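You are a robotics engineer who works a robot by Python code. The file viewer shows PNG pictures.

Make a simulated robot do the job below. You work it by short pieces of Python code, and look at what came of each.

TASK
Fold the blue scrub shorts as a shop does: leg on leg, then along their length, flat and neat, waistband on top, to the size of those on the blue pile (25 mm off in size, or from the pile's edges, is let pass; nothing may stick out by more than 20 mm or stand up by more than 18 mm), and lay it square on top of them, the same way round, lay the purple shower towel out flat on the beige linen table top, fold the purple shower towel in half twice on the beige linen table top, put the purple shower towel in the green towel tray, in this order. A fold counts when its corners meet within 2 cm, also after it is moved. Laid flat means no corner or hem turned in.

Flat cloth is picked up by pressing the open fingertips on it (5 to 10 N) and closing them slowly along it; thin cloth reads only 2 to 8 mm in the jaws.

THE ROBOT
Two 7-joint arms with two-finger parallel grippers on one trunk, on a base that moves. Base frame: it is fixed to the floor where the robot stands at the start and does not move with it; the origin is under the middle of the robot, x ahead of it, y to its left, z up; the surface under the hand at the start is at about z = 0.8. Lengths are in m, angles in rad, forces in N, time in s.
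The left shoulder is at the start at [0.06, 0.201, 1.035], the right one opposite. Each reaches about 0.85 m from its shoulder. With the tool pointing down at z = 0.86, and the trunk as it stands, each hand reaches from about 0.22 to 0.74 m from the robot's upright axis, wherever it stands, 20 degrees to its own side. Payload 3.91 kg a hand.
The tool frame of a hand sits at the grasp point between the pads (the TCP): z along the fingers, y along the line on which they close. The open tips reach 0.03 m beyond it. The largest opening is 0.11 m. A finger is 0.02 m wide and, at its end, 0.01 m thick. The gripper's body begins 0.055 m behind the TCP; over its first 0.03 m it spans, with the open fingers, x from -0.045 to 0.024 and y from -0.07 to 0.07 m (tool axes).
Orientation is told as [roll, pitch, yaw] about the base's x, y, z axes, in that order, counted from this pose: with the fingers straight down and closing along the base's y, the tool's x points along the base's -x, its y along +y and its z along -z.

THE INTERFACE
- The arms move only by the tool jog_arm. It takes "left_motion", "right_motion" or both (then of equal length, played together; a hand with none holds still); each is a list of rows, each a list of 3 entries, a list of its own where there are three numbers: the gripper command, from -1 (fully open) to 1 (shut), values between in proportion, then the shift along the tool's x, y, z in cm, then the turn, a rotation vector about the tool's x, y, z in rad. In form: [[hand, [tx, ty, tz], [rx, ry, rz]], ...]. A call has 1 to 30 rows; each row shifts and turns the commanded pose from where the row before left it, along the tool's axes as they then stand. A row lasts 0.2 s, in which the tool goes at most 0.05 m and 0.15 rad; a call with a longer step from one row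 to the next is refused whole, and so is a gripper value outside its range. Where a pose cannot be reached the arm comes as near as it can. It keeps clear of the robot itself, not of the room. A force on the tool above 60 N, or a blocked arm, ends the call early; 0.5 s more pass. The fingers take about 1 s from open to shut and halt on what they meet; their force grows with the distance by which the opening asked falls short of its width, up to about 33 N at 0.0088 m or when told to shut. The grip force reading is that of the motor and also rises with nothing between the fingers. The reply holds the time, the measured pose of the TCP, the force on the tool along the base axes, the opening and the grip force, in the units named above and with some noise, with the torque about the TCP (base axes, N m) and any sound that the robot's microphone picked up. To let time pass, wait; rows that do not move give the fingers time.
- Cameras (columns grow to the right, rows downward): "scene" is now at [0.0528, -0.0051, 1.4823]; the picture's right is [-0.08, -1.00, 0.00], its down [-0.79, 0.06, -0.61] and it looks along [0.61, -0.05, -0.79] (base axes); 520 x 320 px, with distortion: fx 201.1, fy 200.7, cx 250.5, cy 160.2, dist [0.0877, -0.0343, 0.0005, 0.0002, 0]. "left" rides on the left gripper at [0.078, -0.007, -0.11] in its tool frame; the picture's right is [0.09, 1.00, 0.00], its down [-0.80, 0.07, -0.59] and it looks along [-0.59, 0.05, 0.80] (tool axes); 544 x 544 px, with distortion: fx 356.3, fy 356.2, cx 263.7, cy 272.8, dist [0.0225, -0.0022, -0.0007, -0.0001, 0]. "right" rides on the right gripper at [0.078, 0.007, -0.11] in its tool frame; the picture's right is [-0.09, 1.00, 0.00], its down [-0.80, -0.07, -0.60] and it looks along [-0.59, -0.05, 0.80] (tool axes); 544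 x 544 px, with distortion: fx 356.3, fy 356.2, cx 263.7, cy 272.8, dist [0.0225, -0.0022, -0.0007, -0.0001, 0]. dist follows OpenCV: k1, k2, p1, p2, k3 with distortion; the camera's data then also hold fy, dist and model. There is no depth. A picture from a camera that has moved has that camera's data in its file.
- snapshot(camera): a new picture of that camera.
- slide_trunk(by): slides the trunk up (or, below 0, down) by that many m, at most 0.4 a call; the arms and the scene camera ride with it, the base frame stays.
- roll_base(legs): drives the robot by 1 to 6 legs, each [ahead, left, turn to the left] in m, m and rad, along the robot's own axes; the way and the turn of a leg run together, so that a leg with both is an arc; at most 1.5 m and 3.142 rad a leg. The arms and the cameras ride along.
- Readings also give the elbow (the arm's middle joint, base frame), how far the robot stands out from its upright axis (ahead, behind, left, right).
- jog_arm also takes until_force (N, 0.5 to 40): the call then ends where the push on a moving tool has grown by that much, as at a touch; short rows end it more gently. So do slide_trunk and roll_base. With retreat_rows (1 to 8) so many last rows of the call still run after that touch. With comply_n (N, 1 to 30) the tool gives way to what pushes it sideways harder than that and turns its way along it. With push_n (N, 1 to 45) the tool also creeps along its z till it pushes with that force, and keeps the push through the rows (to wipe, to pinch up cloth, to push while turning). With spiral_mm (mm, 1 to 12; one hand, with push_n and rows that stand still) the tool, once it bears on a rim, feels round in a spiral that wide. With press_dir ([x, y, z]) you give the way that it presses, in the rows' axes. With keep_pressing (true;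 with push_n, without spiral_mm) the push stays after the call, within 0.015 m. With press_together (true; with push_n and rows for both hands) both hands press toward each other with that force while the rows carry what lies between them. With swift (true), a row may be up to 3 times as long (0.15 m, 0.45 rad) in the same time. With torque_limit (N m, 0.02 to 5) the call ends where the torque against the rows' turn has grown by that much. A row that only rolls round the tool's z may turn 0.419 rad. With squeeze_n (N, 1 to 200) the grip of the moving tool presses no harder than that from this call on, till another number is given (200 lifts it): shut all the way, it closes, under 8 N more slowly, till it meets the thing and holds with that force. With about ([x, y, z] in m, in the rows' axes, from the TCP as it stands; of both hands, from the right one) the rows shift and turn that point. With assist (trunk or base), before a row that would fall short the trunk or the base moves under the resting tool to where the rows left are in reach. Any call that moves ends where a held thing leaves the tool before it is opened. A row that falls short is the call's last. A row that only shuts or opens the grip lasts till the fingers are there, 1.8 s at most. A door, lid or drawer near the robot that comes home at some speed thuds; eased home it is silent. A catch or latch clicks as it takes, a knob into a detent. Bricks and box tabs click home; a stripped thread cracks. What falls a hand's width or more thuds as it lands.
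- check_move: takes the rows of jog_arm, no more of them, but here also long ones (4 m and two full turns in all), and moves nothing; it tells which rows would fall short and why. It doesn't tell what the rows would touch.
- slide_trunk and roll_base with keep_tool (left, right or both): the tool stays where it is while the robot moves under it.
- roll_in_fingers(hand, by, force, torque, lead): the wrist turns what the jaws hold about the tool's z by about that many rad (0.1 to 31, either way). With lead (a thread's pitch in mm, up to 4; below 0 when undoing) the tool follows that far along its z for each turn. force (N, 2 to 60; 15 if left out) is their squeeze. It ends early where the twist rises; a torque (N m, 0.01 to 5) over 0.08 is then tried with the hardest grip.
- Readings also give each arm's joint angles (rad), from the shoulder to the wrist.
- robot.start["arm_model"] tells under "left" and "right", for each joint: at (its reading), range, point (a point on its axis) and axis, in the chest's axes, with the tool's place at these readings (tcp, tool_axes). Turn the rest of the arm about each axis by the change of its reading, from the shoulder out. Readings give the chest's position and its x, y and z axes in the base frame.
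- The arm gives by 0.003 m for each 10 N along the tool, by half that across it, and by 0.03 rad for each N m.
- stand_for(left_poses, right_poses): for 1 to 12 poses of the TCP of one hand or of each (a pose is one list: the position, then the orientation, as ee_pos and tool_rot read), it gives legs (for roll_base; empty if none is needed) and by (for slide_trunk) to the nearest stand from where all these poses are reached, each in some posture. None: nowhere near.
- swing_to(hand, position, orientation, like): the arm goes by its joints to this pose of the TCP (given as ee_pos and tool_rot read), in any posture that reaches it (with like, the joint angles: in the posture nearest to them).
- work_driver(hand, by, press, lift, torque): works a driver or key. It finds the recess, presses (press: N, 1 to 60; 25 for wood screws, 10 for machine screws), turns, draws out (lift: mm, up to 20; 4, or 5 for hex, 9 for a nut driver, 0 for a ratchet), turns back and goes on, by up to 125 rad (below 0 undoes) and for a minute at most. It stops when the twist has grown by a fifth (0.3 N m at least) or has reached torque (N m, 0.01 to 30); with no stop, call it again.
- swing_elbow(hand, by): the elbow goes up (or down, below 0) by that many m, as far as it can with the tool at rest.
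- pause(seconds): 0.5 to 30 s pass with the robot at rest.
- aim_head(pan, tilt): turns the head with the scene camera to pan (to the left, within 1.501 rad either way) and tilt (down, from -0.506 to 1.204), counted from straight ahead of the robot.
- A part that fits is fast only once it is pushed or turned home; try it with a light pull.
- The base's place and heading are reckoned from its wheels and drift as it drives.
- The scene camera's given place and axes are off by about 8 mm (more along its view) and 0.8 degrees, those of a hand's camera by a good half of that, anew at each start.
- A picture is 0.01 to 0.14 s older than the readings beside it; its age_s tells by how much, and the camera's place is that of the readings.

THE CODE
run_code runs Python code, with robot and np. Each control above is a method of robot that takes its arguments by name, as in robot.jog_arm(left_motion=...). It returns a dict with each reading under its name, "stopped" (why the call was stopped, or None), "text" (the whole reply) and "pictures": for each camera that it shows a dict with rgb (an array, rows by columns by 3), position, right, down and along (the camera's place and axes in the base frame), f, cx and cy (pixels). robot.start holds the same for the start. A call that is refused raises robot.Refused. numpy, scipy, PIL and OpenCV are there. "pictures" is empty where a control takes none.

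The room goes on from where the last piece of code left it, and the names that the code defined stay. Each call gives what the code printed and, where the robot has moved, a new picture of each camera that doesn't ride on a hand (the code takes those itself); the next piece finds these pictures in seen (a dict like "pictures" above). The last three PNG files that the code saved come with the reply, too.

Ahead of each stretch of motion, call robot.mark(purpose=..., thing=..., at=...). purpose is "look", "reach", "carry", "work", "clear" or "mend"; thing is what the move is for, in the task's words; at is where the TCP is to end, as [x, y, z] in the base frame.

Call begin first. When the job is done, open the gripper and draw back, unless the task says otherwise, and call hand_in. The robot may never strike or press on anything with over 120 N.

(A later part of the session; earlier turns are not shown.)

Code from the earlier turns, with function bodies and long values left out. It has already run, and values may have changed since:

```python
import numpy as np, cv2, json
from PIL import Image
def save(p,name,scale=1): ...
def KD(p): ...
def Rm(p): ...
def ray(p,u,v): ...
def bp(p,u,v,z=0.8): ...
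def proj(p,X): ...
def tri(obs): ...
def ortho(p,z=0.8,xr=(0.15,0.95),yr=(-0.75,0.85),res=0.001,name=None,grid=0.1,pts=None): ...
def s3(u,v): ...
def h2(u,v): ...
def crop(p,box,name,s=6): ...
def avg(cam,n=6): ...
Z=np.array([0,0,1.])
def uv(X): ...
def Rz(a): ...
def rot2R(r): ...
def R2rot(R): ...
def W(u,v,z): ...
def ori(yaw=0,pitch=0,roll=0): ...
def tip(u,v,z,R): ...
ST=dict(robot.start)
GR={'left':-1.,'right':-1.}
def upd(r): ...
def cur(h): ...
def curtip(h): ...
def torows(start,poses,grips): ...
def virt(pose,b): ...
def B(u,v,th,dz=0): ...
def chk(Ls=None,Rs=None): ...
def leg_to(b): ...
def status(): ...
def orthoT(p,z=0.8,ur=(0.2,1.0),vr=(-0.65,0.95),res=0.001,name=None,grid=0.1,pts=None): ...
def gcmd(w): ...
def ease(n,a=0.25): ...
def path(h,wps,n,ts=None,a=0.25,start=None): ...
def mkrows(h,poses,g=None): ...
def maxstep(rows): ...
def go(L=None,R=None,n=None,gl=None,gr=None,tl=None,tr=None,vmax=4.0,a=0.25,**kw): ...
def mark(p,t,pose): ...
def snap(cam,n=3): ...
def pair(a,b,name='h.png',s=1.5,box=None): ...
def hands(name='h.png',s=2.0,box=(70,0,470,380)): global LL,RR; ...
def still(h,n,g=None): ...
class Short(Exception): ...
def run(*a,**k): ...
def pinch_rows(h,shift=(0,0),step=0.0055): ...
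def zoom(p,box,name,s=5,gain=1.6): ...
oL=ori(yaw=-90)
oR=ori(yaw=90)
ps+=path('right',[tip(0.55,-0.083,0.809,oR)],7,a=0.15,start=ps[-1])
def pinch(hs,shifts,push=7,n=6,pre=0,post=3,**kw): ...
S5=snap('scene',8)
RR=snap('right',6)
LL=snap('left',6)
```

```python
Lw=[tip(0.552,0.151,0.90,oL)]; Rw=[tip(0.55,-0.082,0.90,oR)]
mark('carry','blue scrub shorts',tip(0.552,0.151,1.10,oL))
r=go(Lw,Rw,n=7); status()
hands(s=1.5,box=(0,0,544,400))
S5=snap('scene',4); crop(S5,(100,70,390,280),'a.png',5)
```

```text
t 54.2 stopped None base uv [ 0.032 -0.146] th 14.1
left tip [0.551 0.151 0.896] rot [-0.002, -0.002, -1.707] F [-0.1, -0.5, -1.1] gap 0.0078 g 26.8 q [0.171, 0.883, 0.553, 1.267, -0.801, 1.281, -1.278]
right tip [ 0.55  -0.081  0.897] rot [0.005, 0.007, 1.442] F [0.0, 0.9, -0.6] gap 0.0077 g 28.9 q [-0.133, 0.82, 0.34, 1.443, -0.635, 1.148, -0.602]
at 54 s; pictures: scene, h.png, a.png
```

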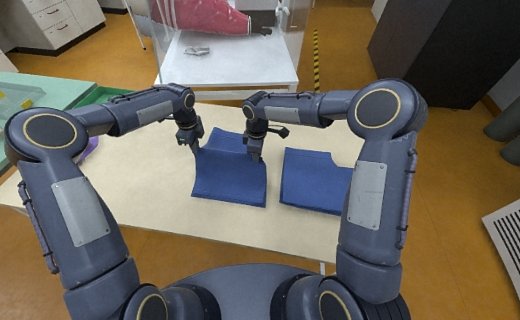

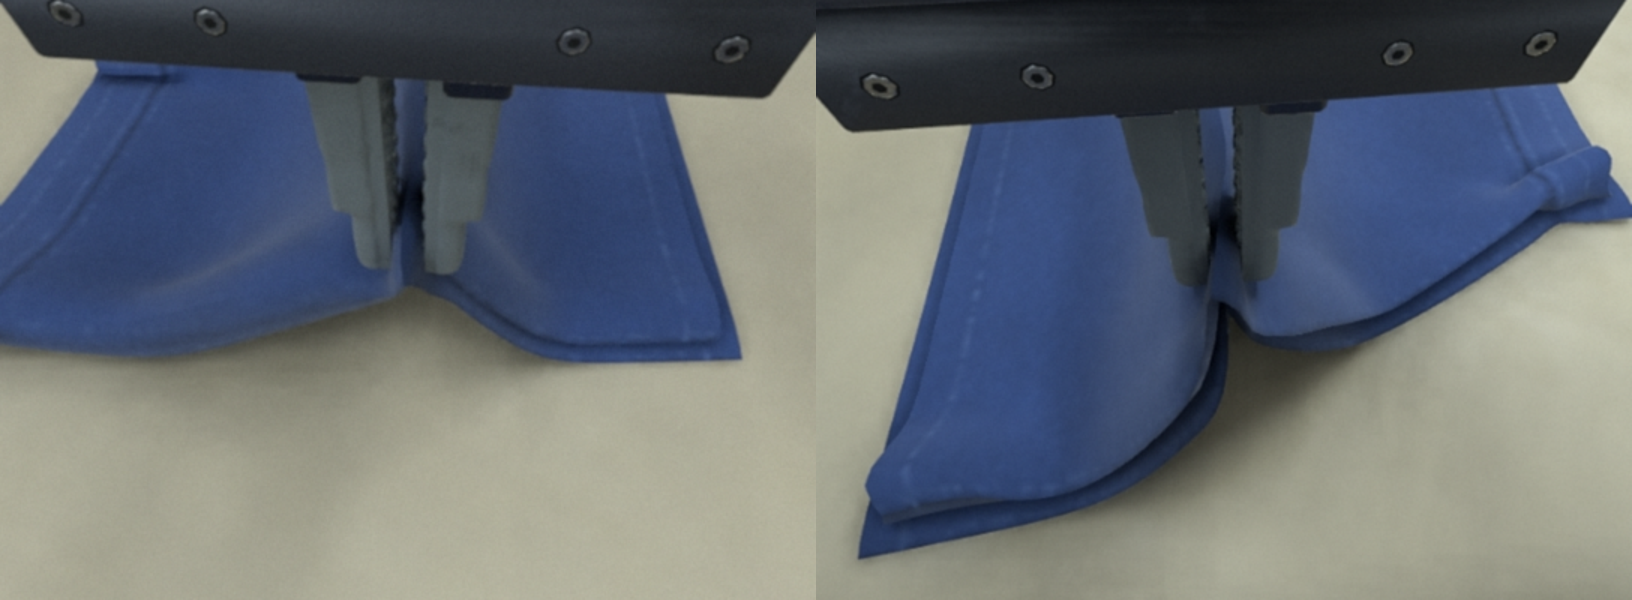

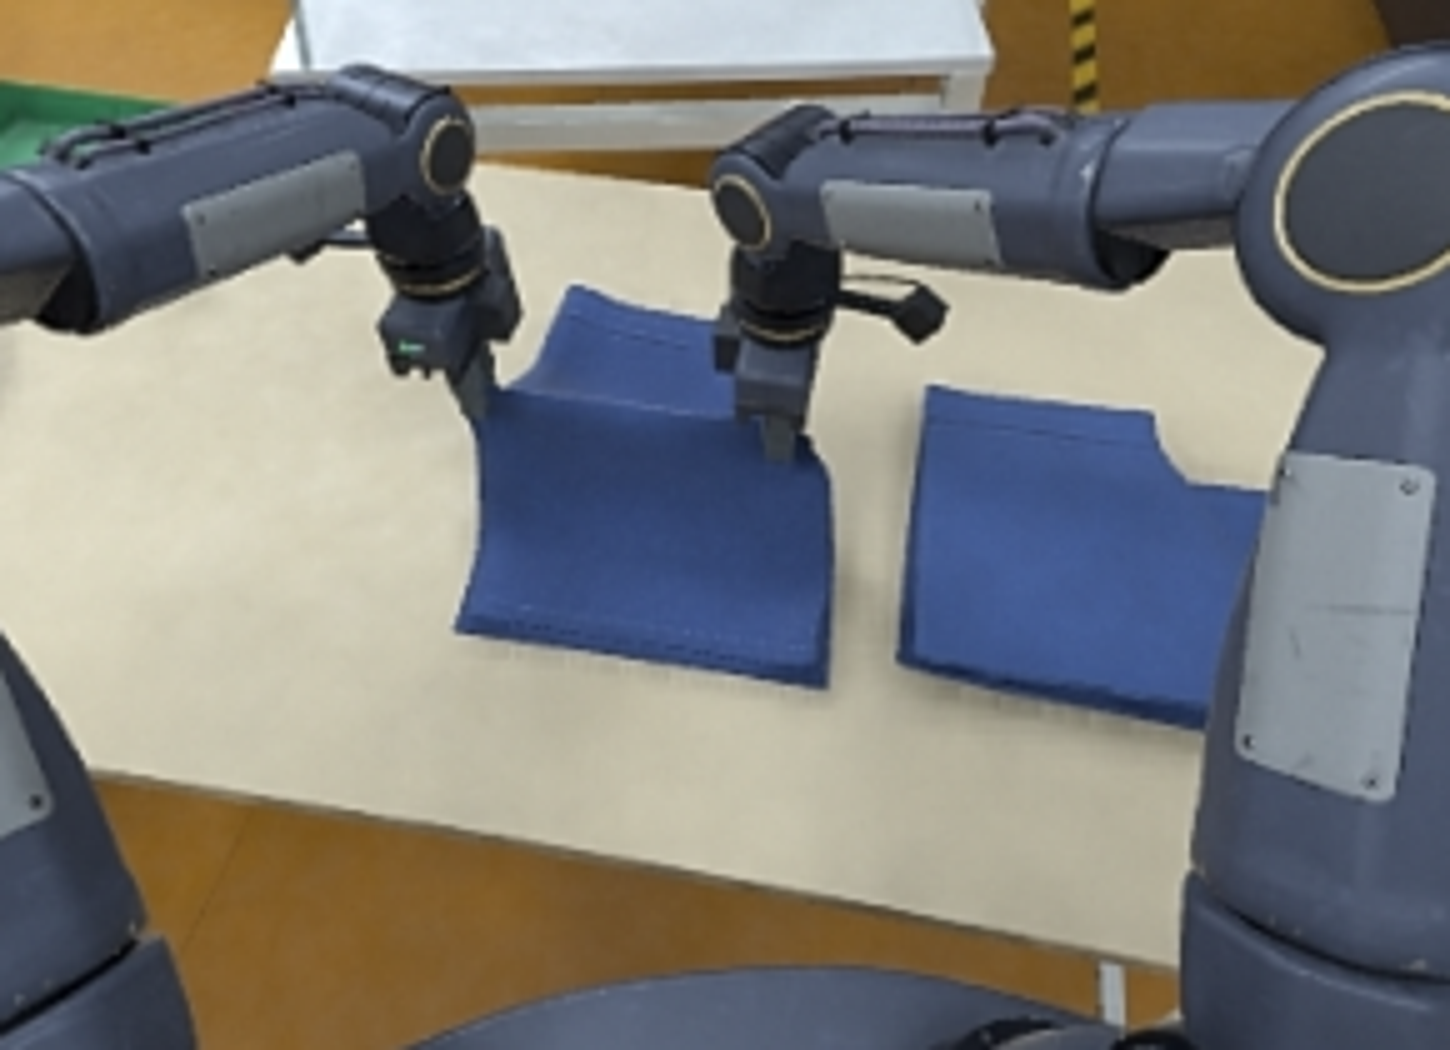

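```python
orthoT(S5,0.825,(0.35,0.8),(-0.6,-0.1),0.0005,'a.png',0.05)
def oo(p): return ori(yaw=-90,pitch=p),ori(yaw=90,pitch=p)
vL=-0.209; vR=vL-0.233
lay=[(0.70,1.10,20),(0.66,1.03,30),(0.55,0.94,40),(0.45,0.845,45),(0.41,0.87,45)]
for bu,bv in [(-0.03,-0.22),(-0.03,-0.27),(-0.05,-0.30),(-0.07,-0.27)]:
    b=B(bu,bv,0)
    print(bu,bv,chk([tip(0.551,0.151,1.08,oL)]+[virt(tip(u,vL,z,oo(p)[0]),b) for u,z,p in lay],[tip(0.55,-0.081,1.08,oR)]+[virt(tip(u,vR,z,oo(p)[1]),b) for u,z,p in lay]))
```

```text
-0.03 -0.22 left hand would fall short: row 2 (row 2: joint 4 at its end (1 is at the shoulder); short by 0.06 m and 0.105 rad; another posture of the arm reaches the last pose; with assist the robot looks for a place from which the rows are in reach)
-0.03 -0.27 left hand would fall short: row 2 (row 2: joint 4 at its end (1 is at the shoulder); short by 0.037 m and 0.087 rad; another posture of the arm reaches the last pose; with assist the robot looks for a place from which the rows are in reach)
-0.05 -0.3 left hand would fall short: row 2 (row 2: joint 4 at its end (1 is at the shoulder); short by 0.058 m and 0.14 rad; another posture of the arm reaches the last pose; with assist the robot looks for a place from which the rows are in reach)
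right hand would fall short: row 2 (row 2: joint 4 at its end (1 is at the shoulder); short by 0.041 m and 0.07 rad; another posture of the arm reaches the last pose; with assist the robot looks for a place from which the rows are in reach)
-0.07 -0.27 left hand would fall short: row 2, 3 (row 2: joint 4 at its end (1 is at the shoulder); short by 0.095 m and 0.192 rad; another posture of the arm reaches the last pose; with assist the robot looks for a place from which the rows are in reach)
right hand would fall short: row 2 (row 2: joint 4 at its end (1 is at the shoulder); short by 0.068 m and 0.105 rad; another posture of the arm reaches the last pose; with assist the robot looks for a place from which the rows are in reach)
at 54 s; pictures: scene, a.png
```

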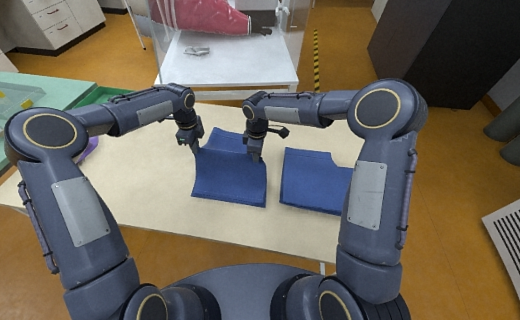

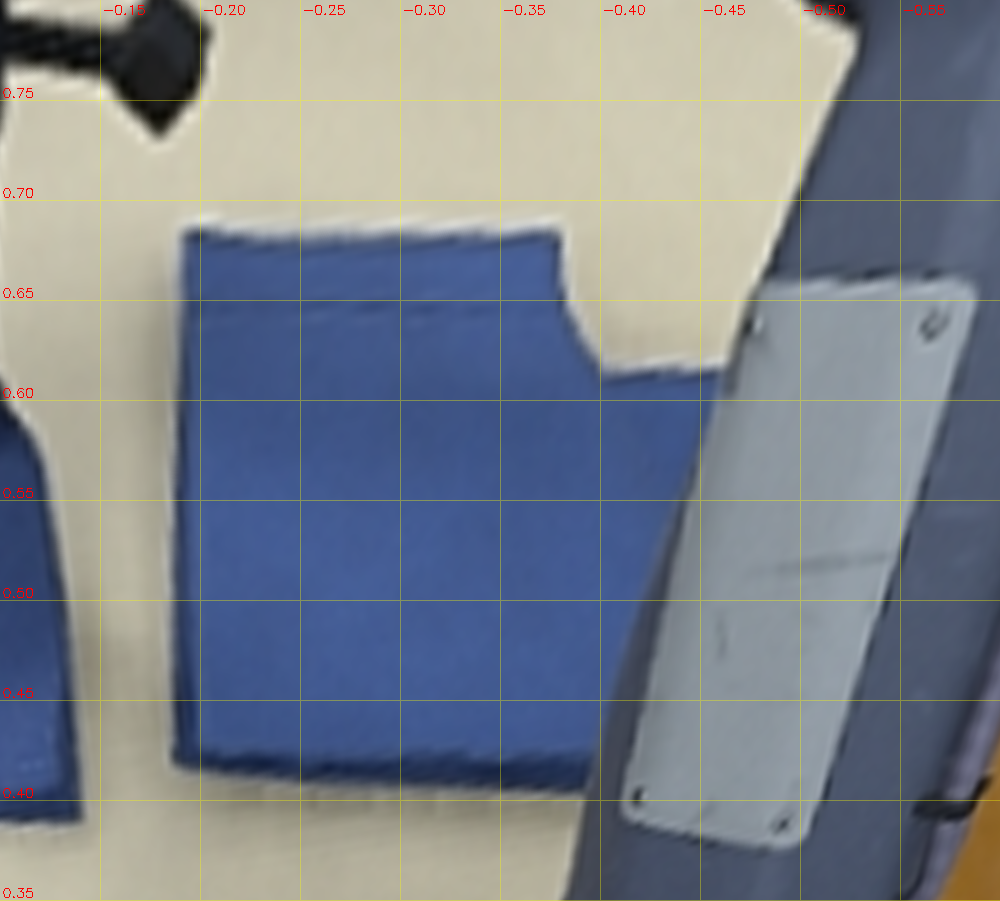

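```python
b=B(0.0,-0.29,0)
lay=[(0.685,1.09,28),(0.66,1.015,32),(0.55,0.94,40),(0.45,0.845,45),(0.41,0.87,45)]
print(chk([tip(0.551,0.151,1.08,oL)]+[virt(tip(u,vL,z,oo(p)[0]),b) for u,z,p in lay],[tip(0.55,-0.081,1.08,oR)]+[virt(tip(u,vR,z,oo(p)[1]),b) for u,z,p in lay]))
eL=virt(tip(0.675,vL,1.10,oo(28)[0]),b); eR=virt(tip(0.675,vR,1.10,oo(28)[1]),b)
print(uv(eL[0]),uv(eR[0]))
Lw=[tip(0.553,0.151,1.00,oo(4)[0]),tip(0.575,0.145,1.075,oo(14)[0]),eL]; Rw=[tip(0.552,-0.081,1.00,oo(4)[1]),tip(0.574,-0.087,1.075,oo(14)[1]),eR]
ts=[.33,.62,1]
pl_=path('left',Lw,18,ts); pr_=path('right',Rw,18,ts)
print([round(float(np.linalg.norm((a[0]+.03*a[1][:,2])-(c[0]+.03*c[1][:,2]))),4) for a,c in zip(pl_,pr_)])
mark('carry','blue scrub shorts',tip(0.675,vL,1.10,oo(28)[0]))
r=run(pl_,pr_); status()
r=upd(robot.roll_base(legs=[leg_to(b)])); status()
hands(s=1.5,box=(0,0,544,400))
S5=snap('scene',4); crop(S5,(100,30,420,280),'a.png',5)
```

```text
every row is in reach
[0.653 0.093 1.126] [ 0.71  -0.133  1.126]
[0.2323, 0.2323, 0.2323, 0.2322, 0.2322, 0.2321, 0.232, 0.232, 0.232, 0.232, 0.2319, 0.2314, 0.2308, 0.2307, 0.2312, 0.232, 0.2327, 0.233]
t 58.2 stopped None base uv [ 0.032 -0.146] th 14.1
left tip [0.668 0.096 1.099] rot [0.485, 0.0, -1.457] F [0.4, -1.8, -1.0] gap 0.0074 g 24.7 q [-0.161, 0.805, 0.531, 0.901, -0.932, 1.29, -0.99]
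right tip [ 0.723 -0.132  1.099] rot [-0.489, -0.002, 1.679] F [-0.1, 2.2, -1.3] gap 0.0074 g 27.6 q [-0.087, 0.682, 0.372, 0.991, -0.752, 1.187, -1.138]
t 59.9 stopped None base uv [ 0.002 -0.294] th -0.5
left tip [ 0.675 -0.216  1.1  ] rot [0.485, 0.0, -1.709] F [0.0, -1.8, -1.0] gap 0.0074 g 25.3 q [-0.162, 0.805, 0.531, 0.901, -0.932, 1.29, -0.988]
right tip [ 0.671 -0.451  1.1  ] rot [-0.491, -0.002, 1.428] F [0.5, 2.1, -1.4] gap 0.0074 g 27.8 q [-0.087, 0.681, 0.37, 0.995, -0.752, 1.185, -1.138]
at 61 s; pictures: scene, h.png, a.png
```

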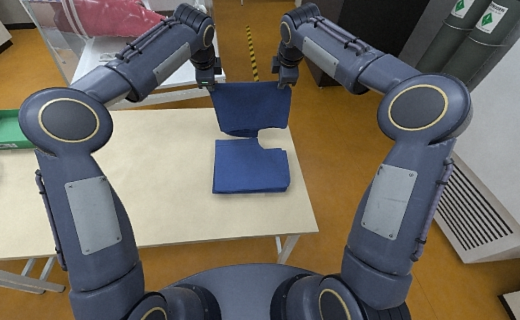

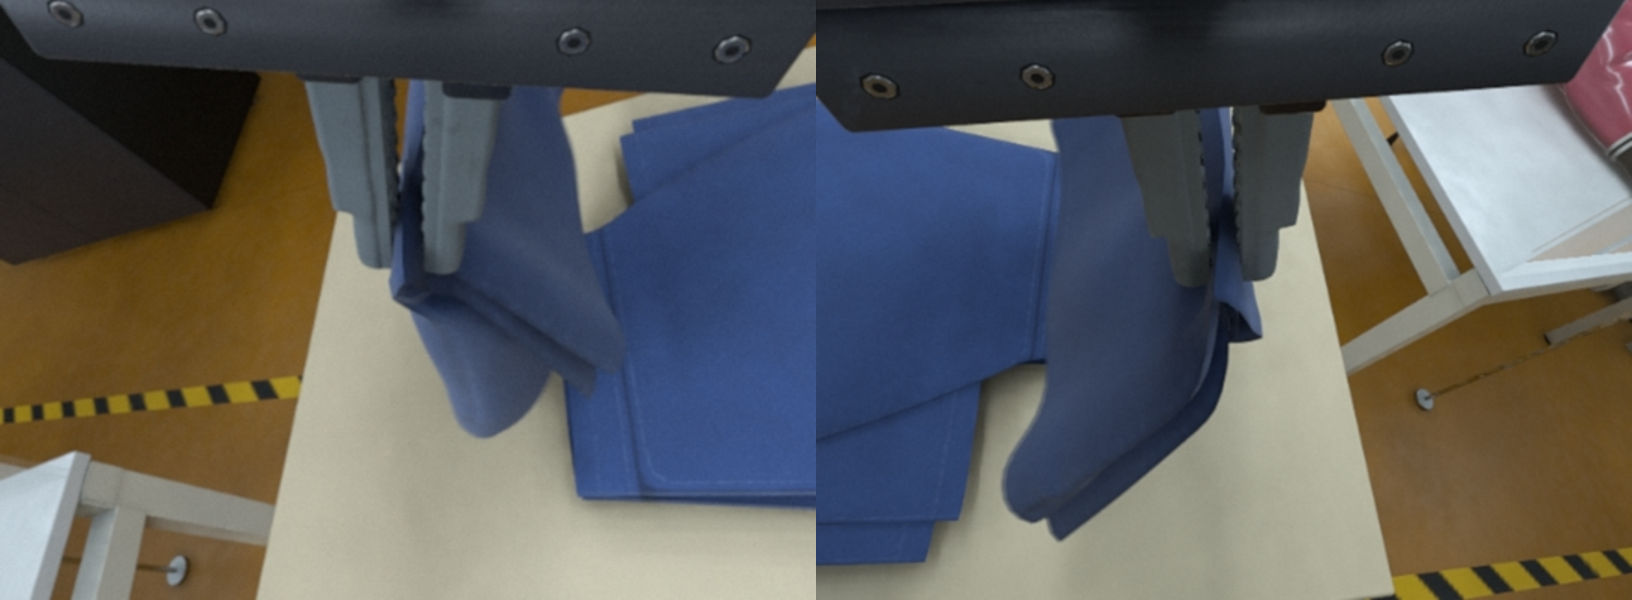

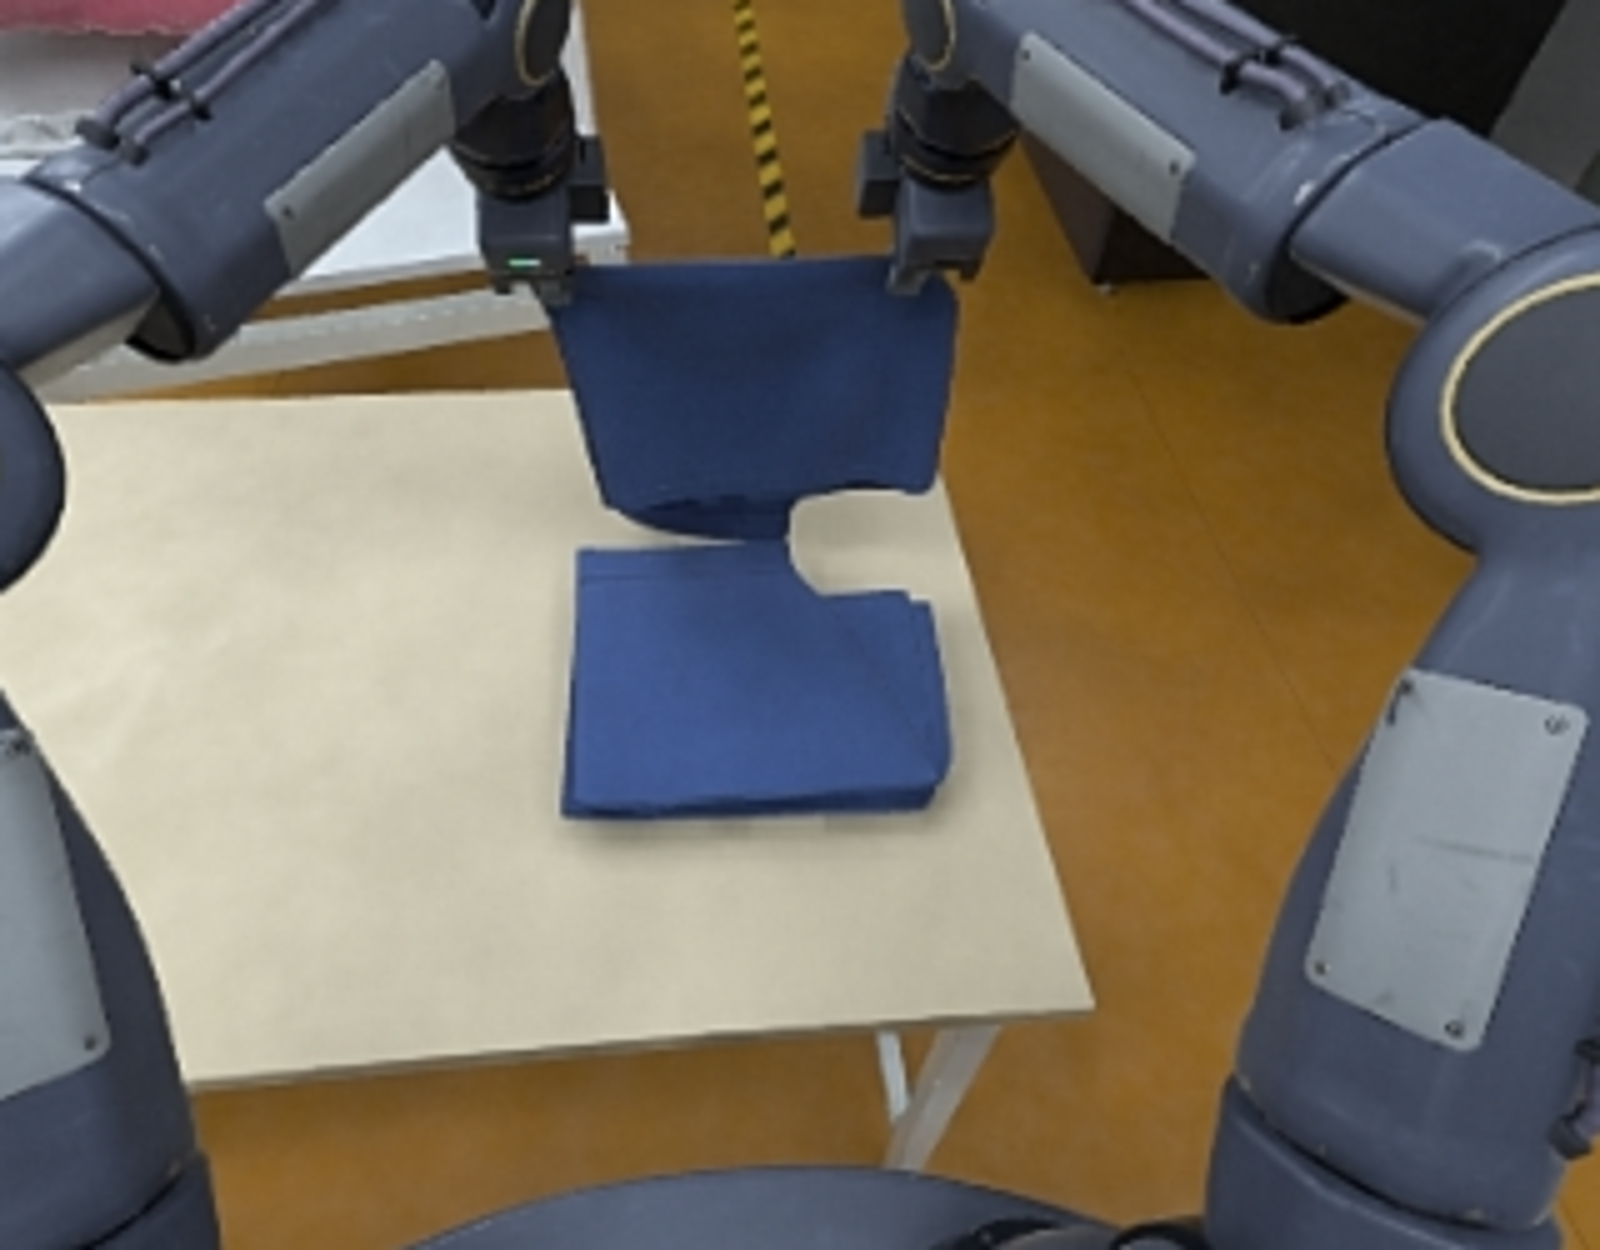

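```python
LL=snap('left',6);RR=snap('right',6);S6=snap('scene',8)
def multi(ps,z,ur,vr,res,name,grid=0.05,pts=None):
    ims=[]
    for p in ps:
        orthoT(p,z,ur,vr,res,'/tmp/t.png',grid,pts); ims.append(np.array(Image.open('/tmp/t.png')))
    Image.fromarray(np.hstack(ims)).save(name)
multi([S6,LL,RR],0.825,(0.38,0.76),(-0.53,-0.15),0.0006,'a.png')
def hp(x,y,s=1.5,box=(0,0,544,400),off=0): return (box[2]-1-((x-off+.5)/s-.5), box[3]-1-((y+.5)/s-.5))
for nm,l,r_ in [('hem top',(621,137),(958,520)),('hem low',(632,120),(925,561)),('band seam',(603,232),(1028,361))]:
    X,e=tri([(LL,*hp(*l)),(RR,*hp(*r_,off=816))]); print(nm,uv(X),e)
```

```text
hem top [ 0.637 -0.481  0.818] [array([-0., -0.]), array([-0.,  0.])]
hem low [ 0.625 -0.5    0.817] [array([-0.3,  0. ]), array([-0.6,  0.1])]
band seam [ 0.664 -0.385  0.817] [array([-0.3, -0. ]), array([-0.4,  0. ])]
at 63 s; pictures: t.png, a.png
```

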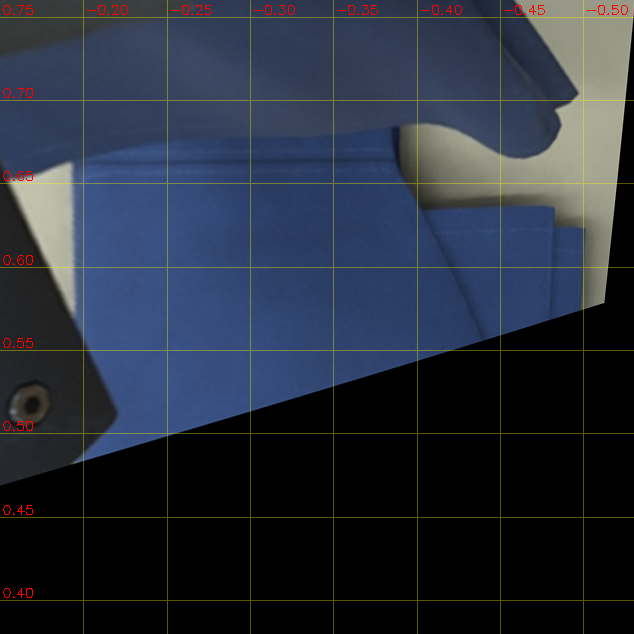

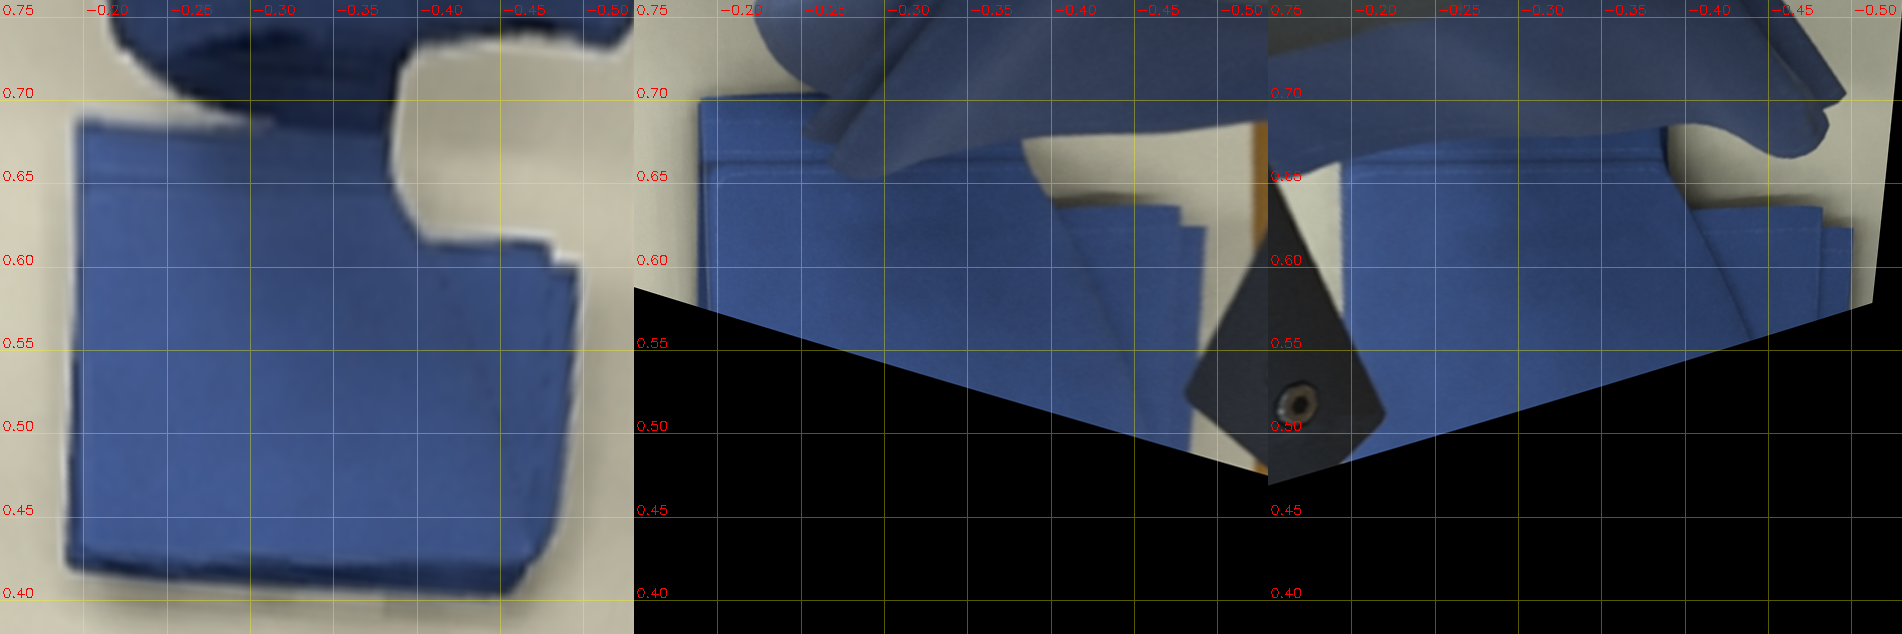

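```python
vL=-0.212; vR=vL-0.2325
def both(ws): return [tip(u,vL,z,oo(p)[0]) for u,z,p in ws],[tip(u,vR,z,oo(p)[1]) for u,z,p in ws]
Lw,Rw=both([(0.672,1.05,32),(0.655,1.012,35),(0.605,0.975,38)])
mark('carry','blue scrub shorts',both([(0.455,0.84,45)])[0][0])
r=go(Lw,Rw,n=12); status()
hands(s=1.5,box=(0,0,544,400))
S5=snap('scene',4); crop(S5,(170,60,350,230),'a.png',7)
```

```text
t 65.8 stopped None base uv [ 0.002 -0.294] th -0.5
left tip [ 0.605 -0.211  0.975] rot [0.66, 0.002, -1.703] F [0.5, -0.2, -0.2] gap 0.0074 g 25.1 q [-0.133, 0.618, 0.328, 1.679, -1.274, 0.712, -0.37]
right tip [ 0.605 -0.444  0.975] rot [-0.66, -0.003, 1.435] F [0.5, 1.0, -0.7] gap 0.0073 g 28.0 q [-0.12, 0.518, 0.143, 1.724, -1.105, 0.539, -0.593]
at 66 s; pictures: scene, h.png, a.png
```

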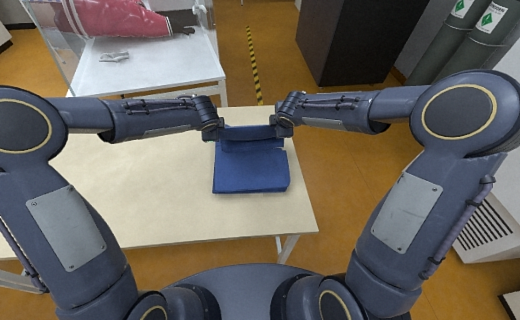

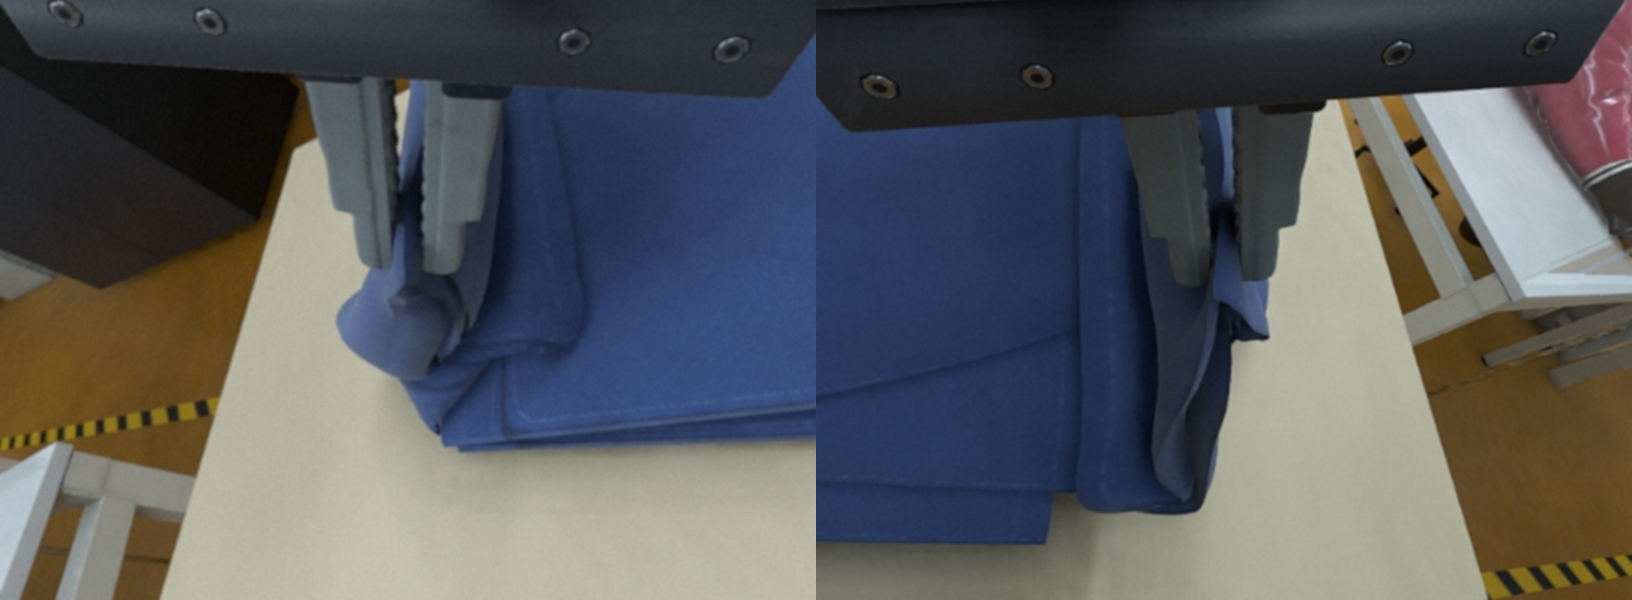

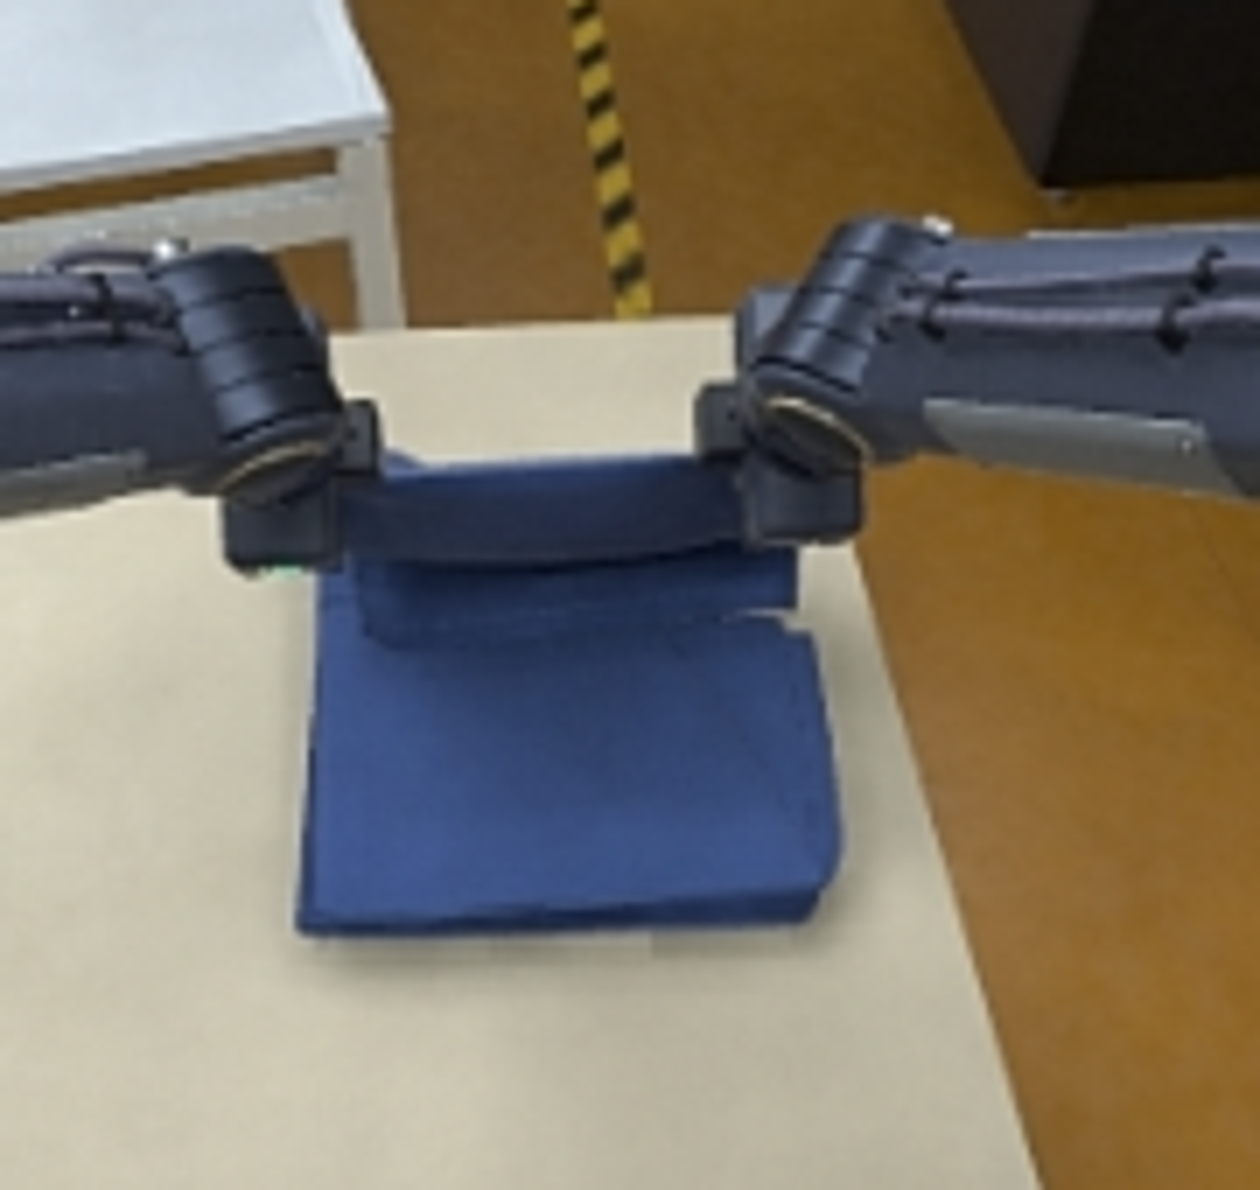

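```python
lay=[(0.845,1.058,46),(0.785,1.028,30),(0.72,0.992,14),(0.655,0.98,2),(0.56,0.94,8),(0.49,0.875,28),(0.455,0.84,45),(0.41,0.87,45)]
x0,y0,h0=ST['robot x, y, heading']; b=(x0,y0,h0,0.11)
Lw,Rw=both(lay); print(chk([virt(p,b) for p in Lw],[virt(p,b) for p in Rw]))
mark('mend','blue scrub shorts',cur('left')[0]+Z*0.11)
r=upd(robot.slide_trunk(by=0.108)); status(); print(ST['trunk travel left (down, up)'])
hands(s=1.5,box=(0,0,544,400))
```

```text
every row is in reach
t 67.8 stopped None base uv [ 0.002 -0.294] th -0.5
left tip [ 0.605 -0.212  1.082] rot [0.663, 0.002, -1.703] F [0.0, 0.0, -1.2] gap 0.0074 g 25.3 q [-0.115, 0.621, 0.353, 1.684, -1.3, 0.719, -0.353]
right tip [ 0.605 -0.444  1.082] rot [-0.663, -0.002, 1.435] F [0.5, 1.0, -1.6] gap 0.0073 g 27.9 q [-0.113, 0.517, 0.154, 1.731, -1.127, 0.538, -0.572]
[-0.587, 0.003]
at 68 s; pictures: scene, h.png
```

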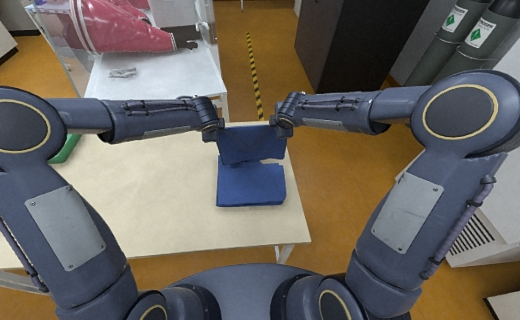

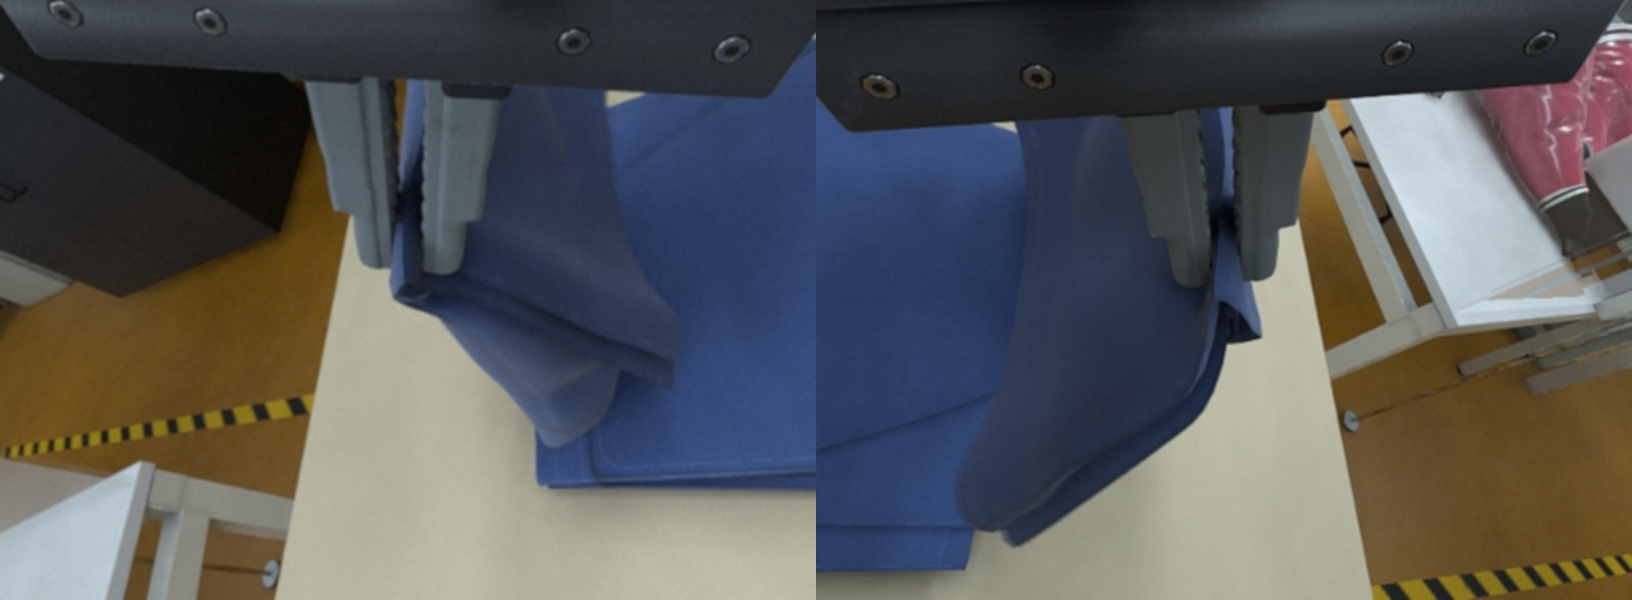

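```python
Lw,Rw=both([(0.72,1.088,41),(0.82,1.072,45),(0.845,1.048,46)])
mark('mend','blue scrub shorts',Lw[-1])
r=go(Lw,Rw,n=11); 
hands('a.png',s=1.5,box=(0,0,544,400))
Lw,Rw=both([(0.80,1.032,34),(0.755,1.017,22)])
mark('carry','blue scrub shorts',both([(0.455,0.84,45)])[0][0])
r=go(Lw,Rw,n=6,a=0.15); status()
hands(s=1.5,box=(0,0,544,400))
```

```text
t 73.1 stopped None base uv [ 0.002 -0.294] th -0.5
left tip [ 0.756 -0.212  1.018] rot [0.389, 0.003, -1.705] F [0.3, -0.1, -0.7] gap 0.0072 g 24.4 q [-0.093, 1.244, 0.531, 0.592, -1.011, 1.166, -1.103]
right tip [ 0.754 -0.444  1.017] rot [-0.386, -0.002, 1.436] F [0.4, 0.7, -1.3] gap 0.0071 g 26.7 q [-0.023, 1.148, 0.36, 0.677, -0.805, 1.08, -1.229]
at 73 s; pictures: scene, a.png, h.png
```

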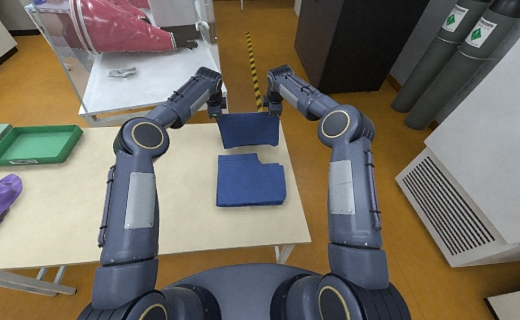

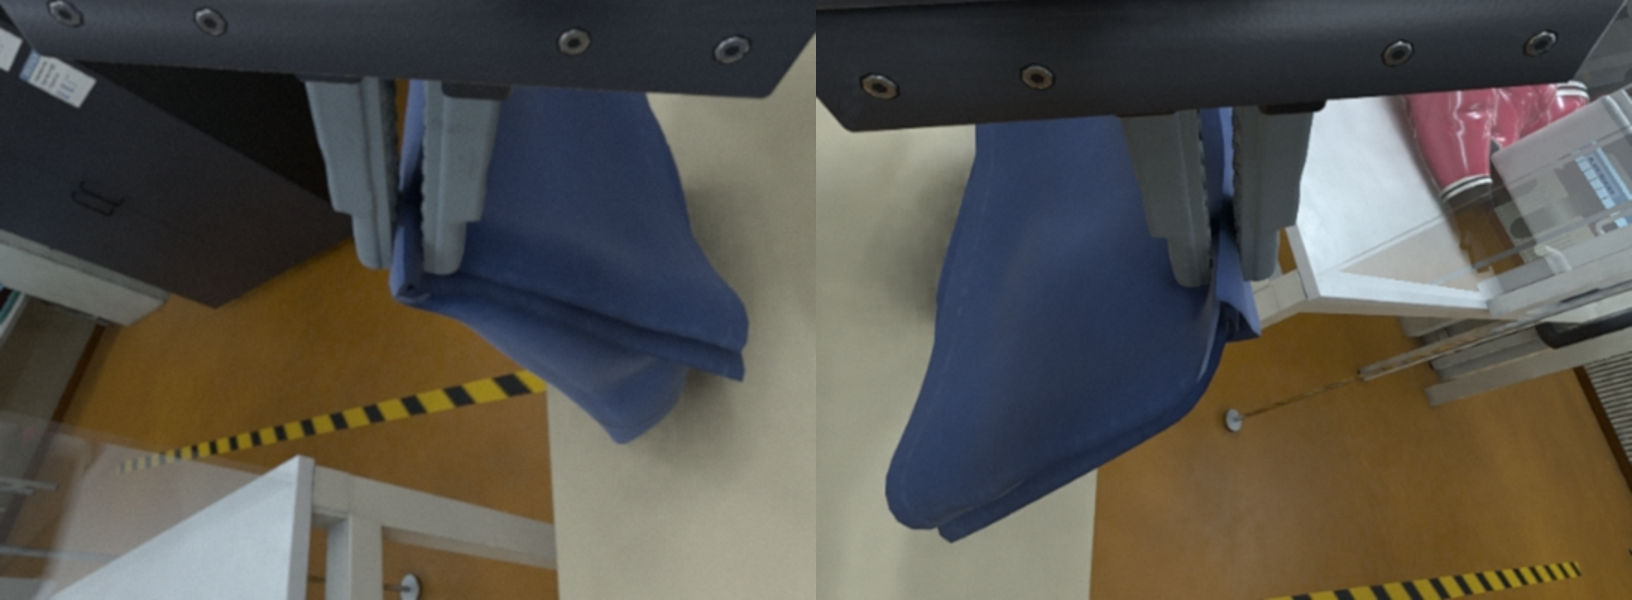

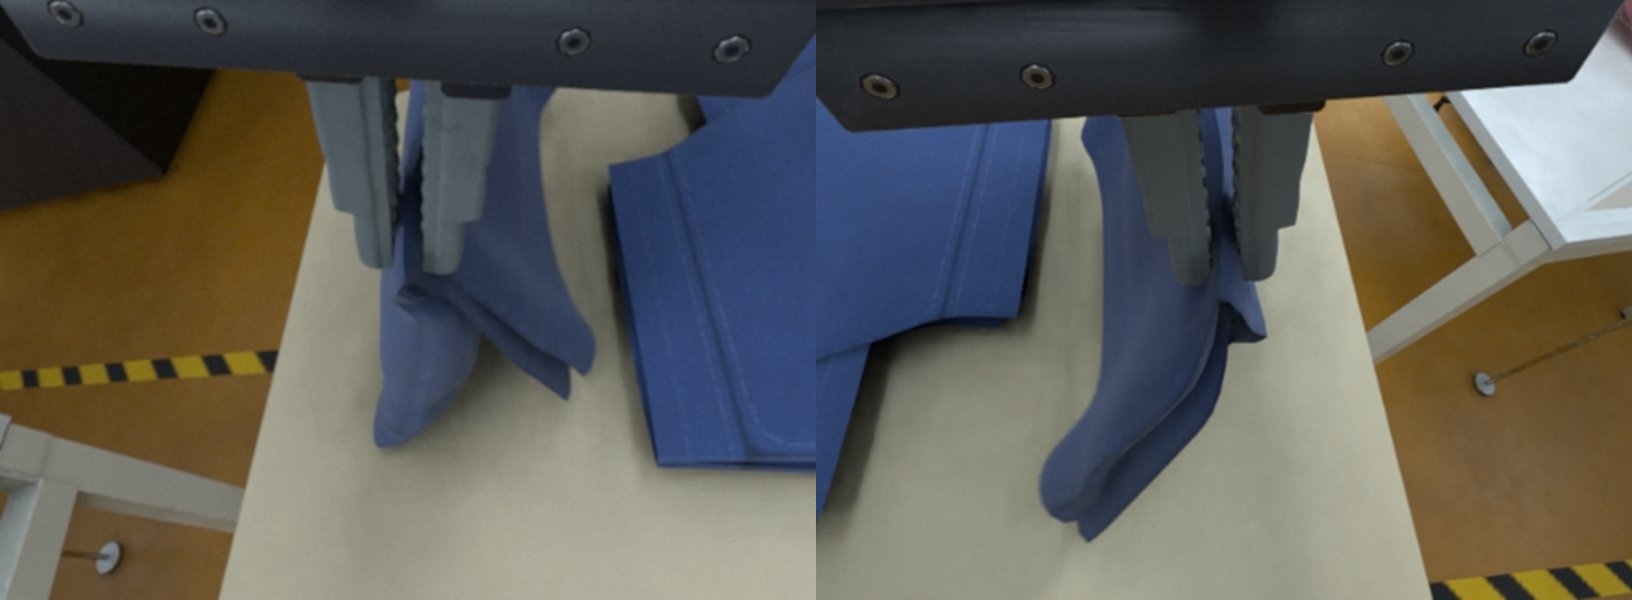

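```python
Lw,Rw=both([(0.737,0.991,18),(0.69,0.983,8),(0.625,0.976,2)])
mark('carry','blue scrub shorts',both([(0.455,0.84,45)])[0][0])
r=go(Lw,Rw,n=9,a=0.15); status()
hands(s=1.5,box=(0,0,544,400))
S5=snap('scene',4); crop(S5,(170,80,350,230),'a.png',7)
```

```text
t 75.5 stopped None base uv [ 0.002 -0.294] th -0.5
left tip [ 0.624 -0.211  0.976] rot [0.035, 0.0, -1.707] F [0.4, -1.1, -1.3] gap 0.007 g 23.7 q [0.017, 1.108, 0.572, 1.011, -0.892, 1.314, -0.955]
right tip [ 0.625 -0.444  0.976] rot [-0.037, 0.002, 1.436] F [0.7, 1.0, -1.2] gap 0.007 g 26.3 q [0.058, 1.014, 0.4, 1.056, -0.74, 1.234, -1.119]
at 76 s; pictures: scene, h.png, a.png
```

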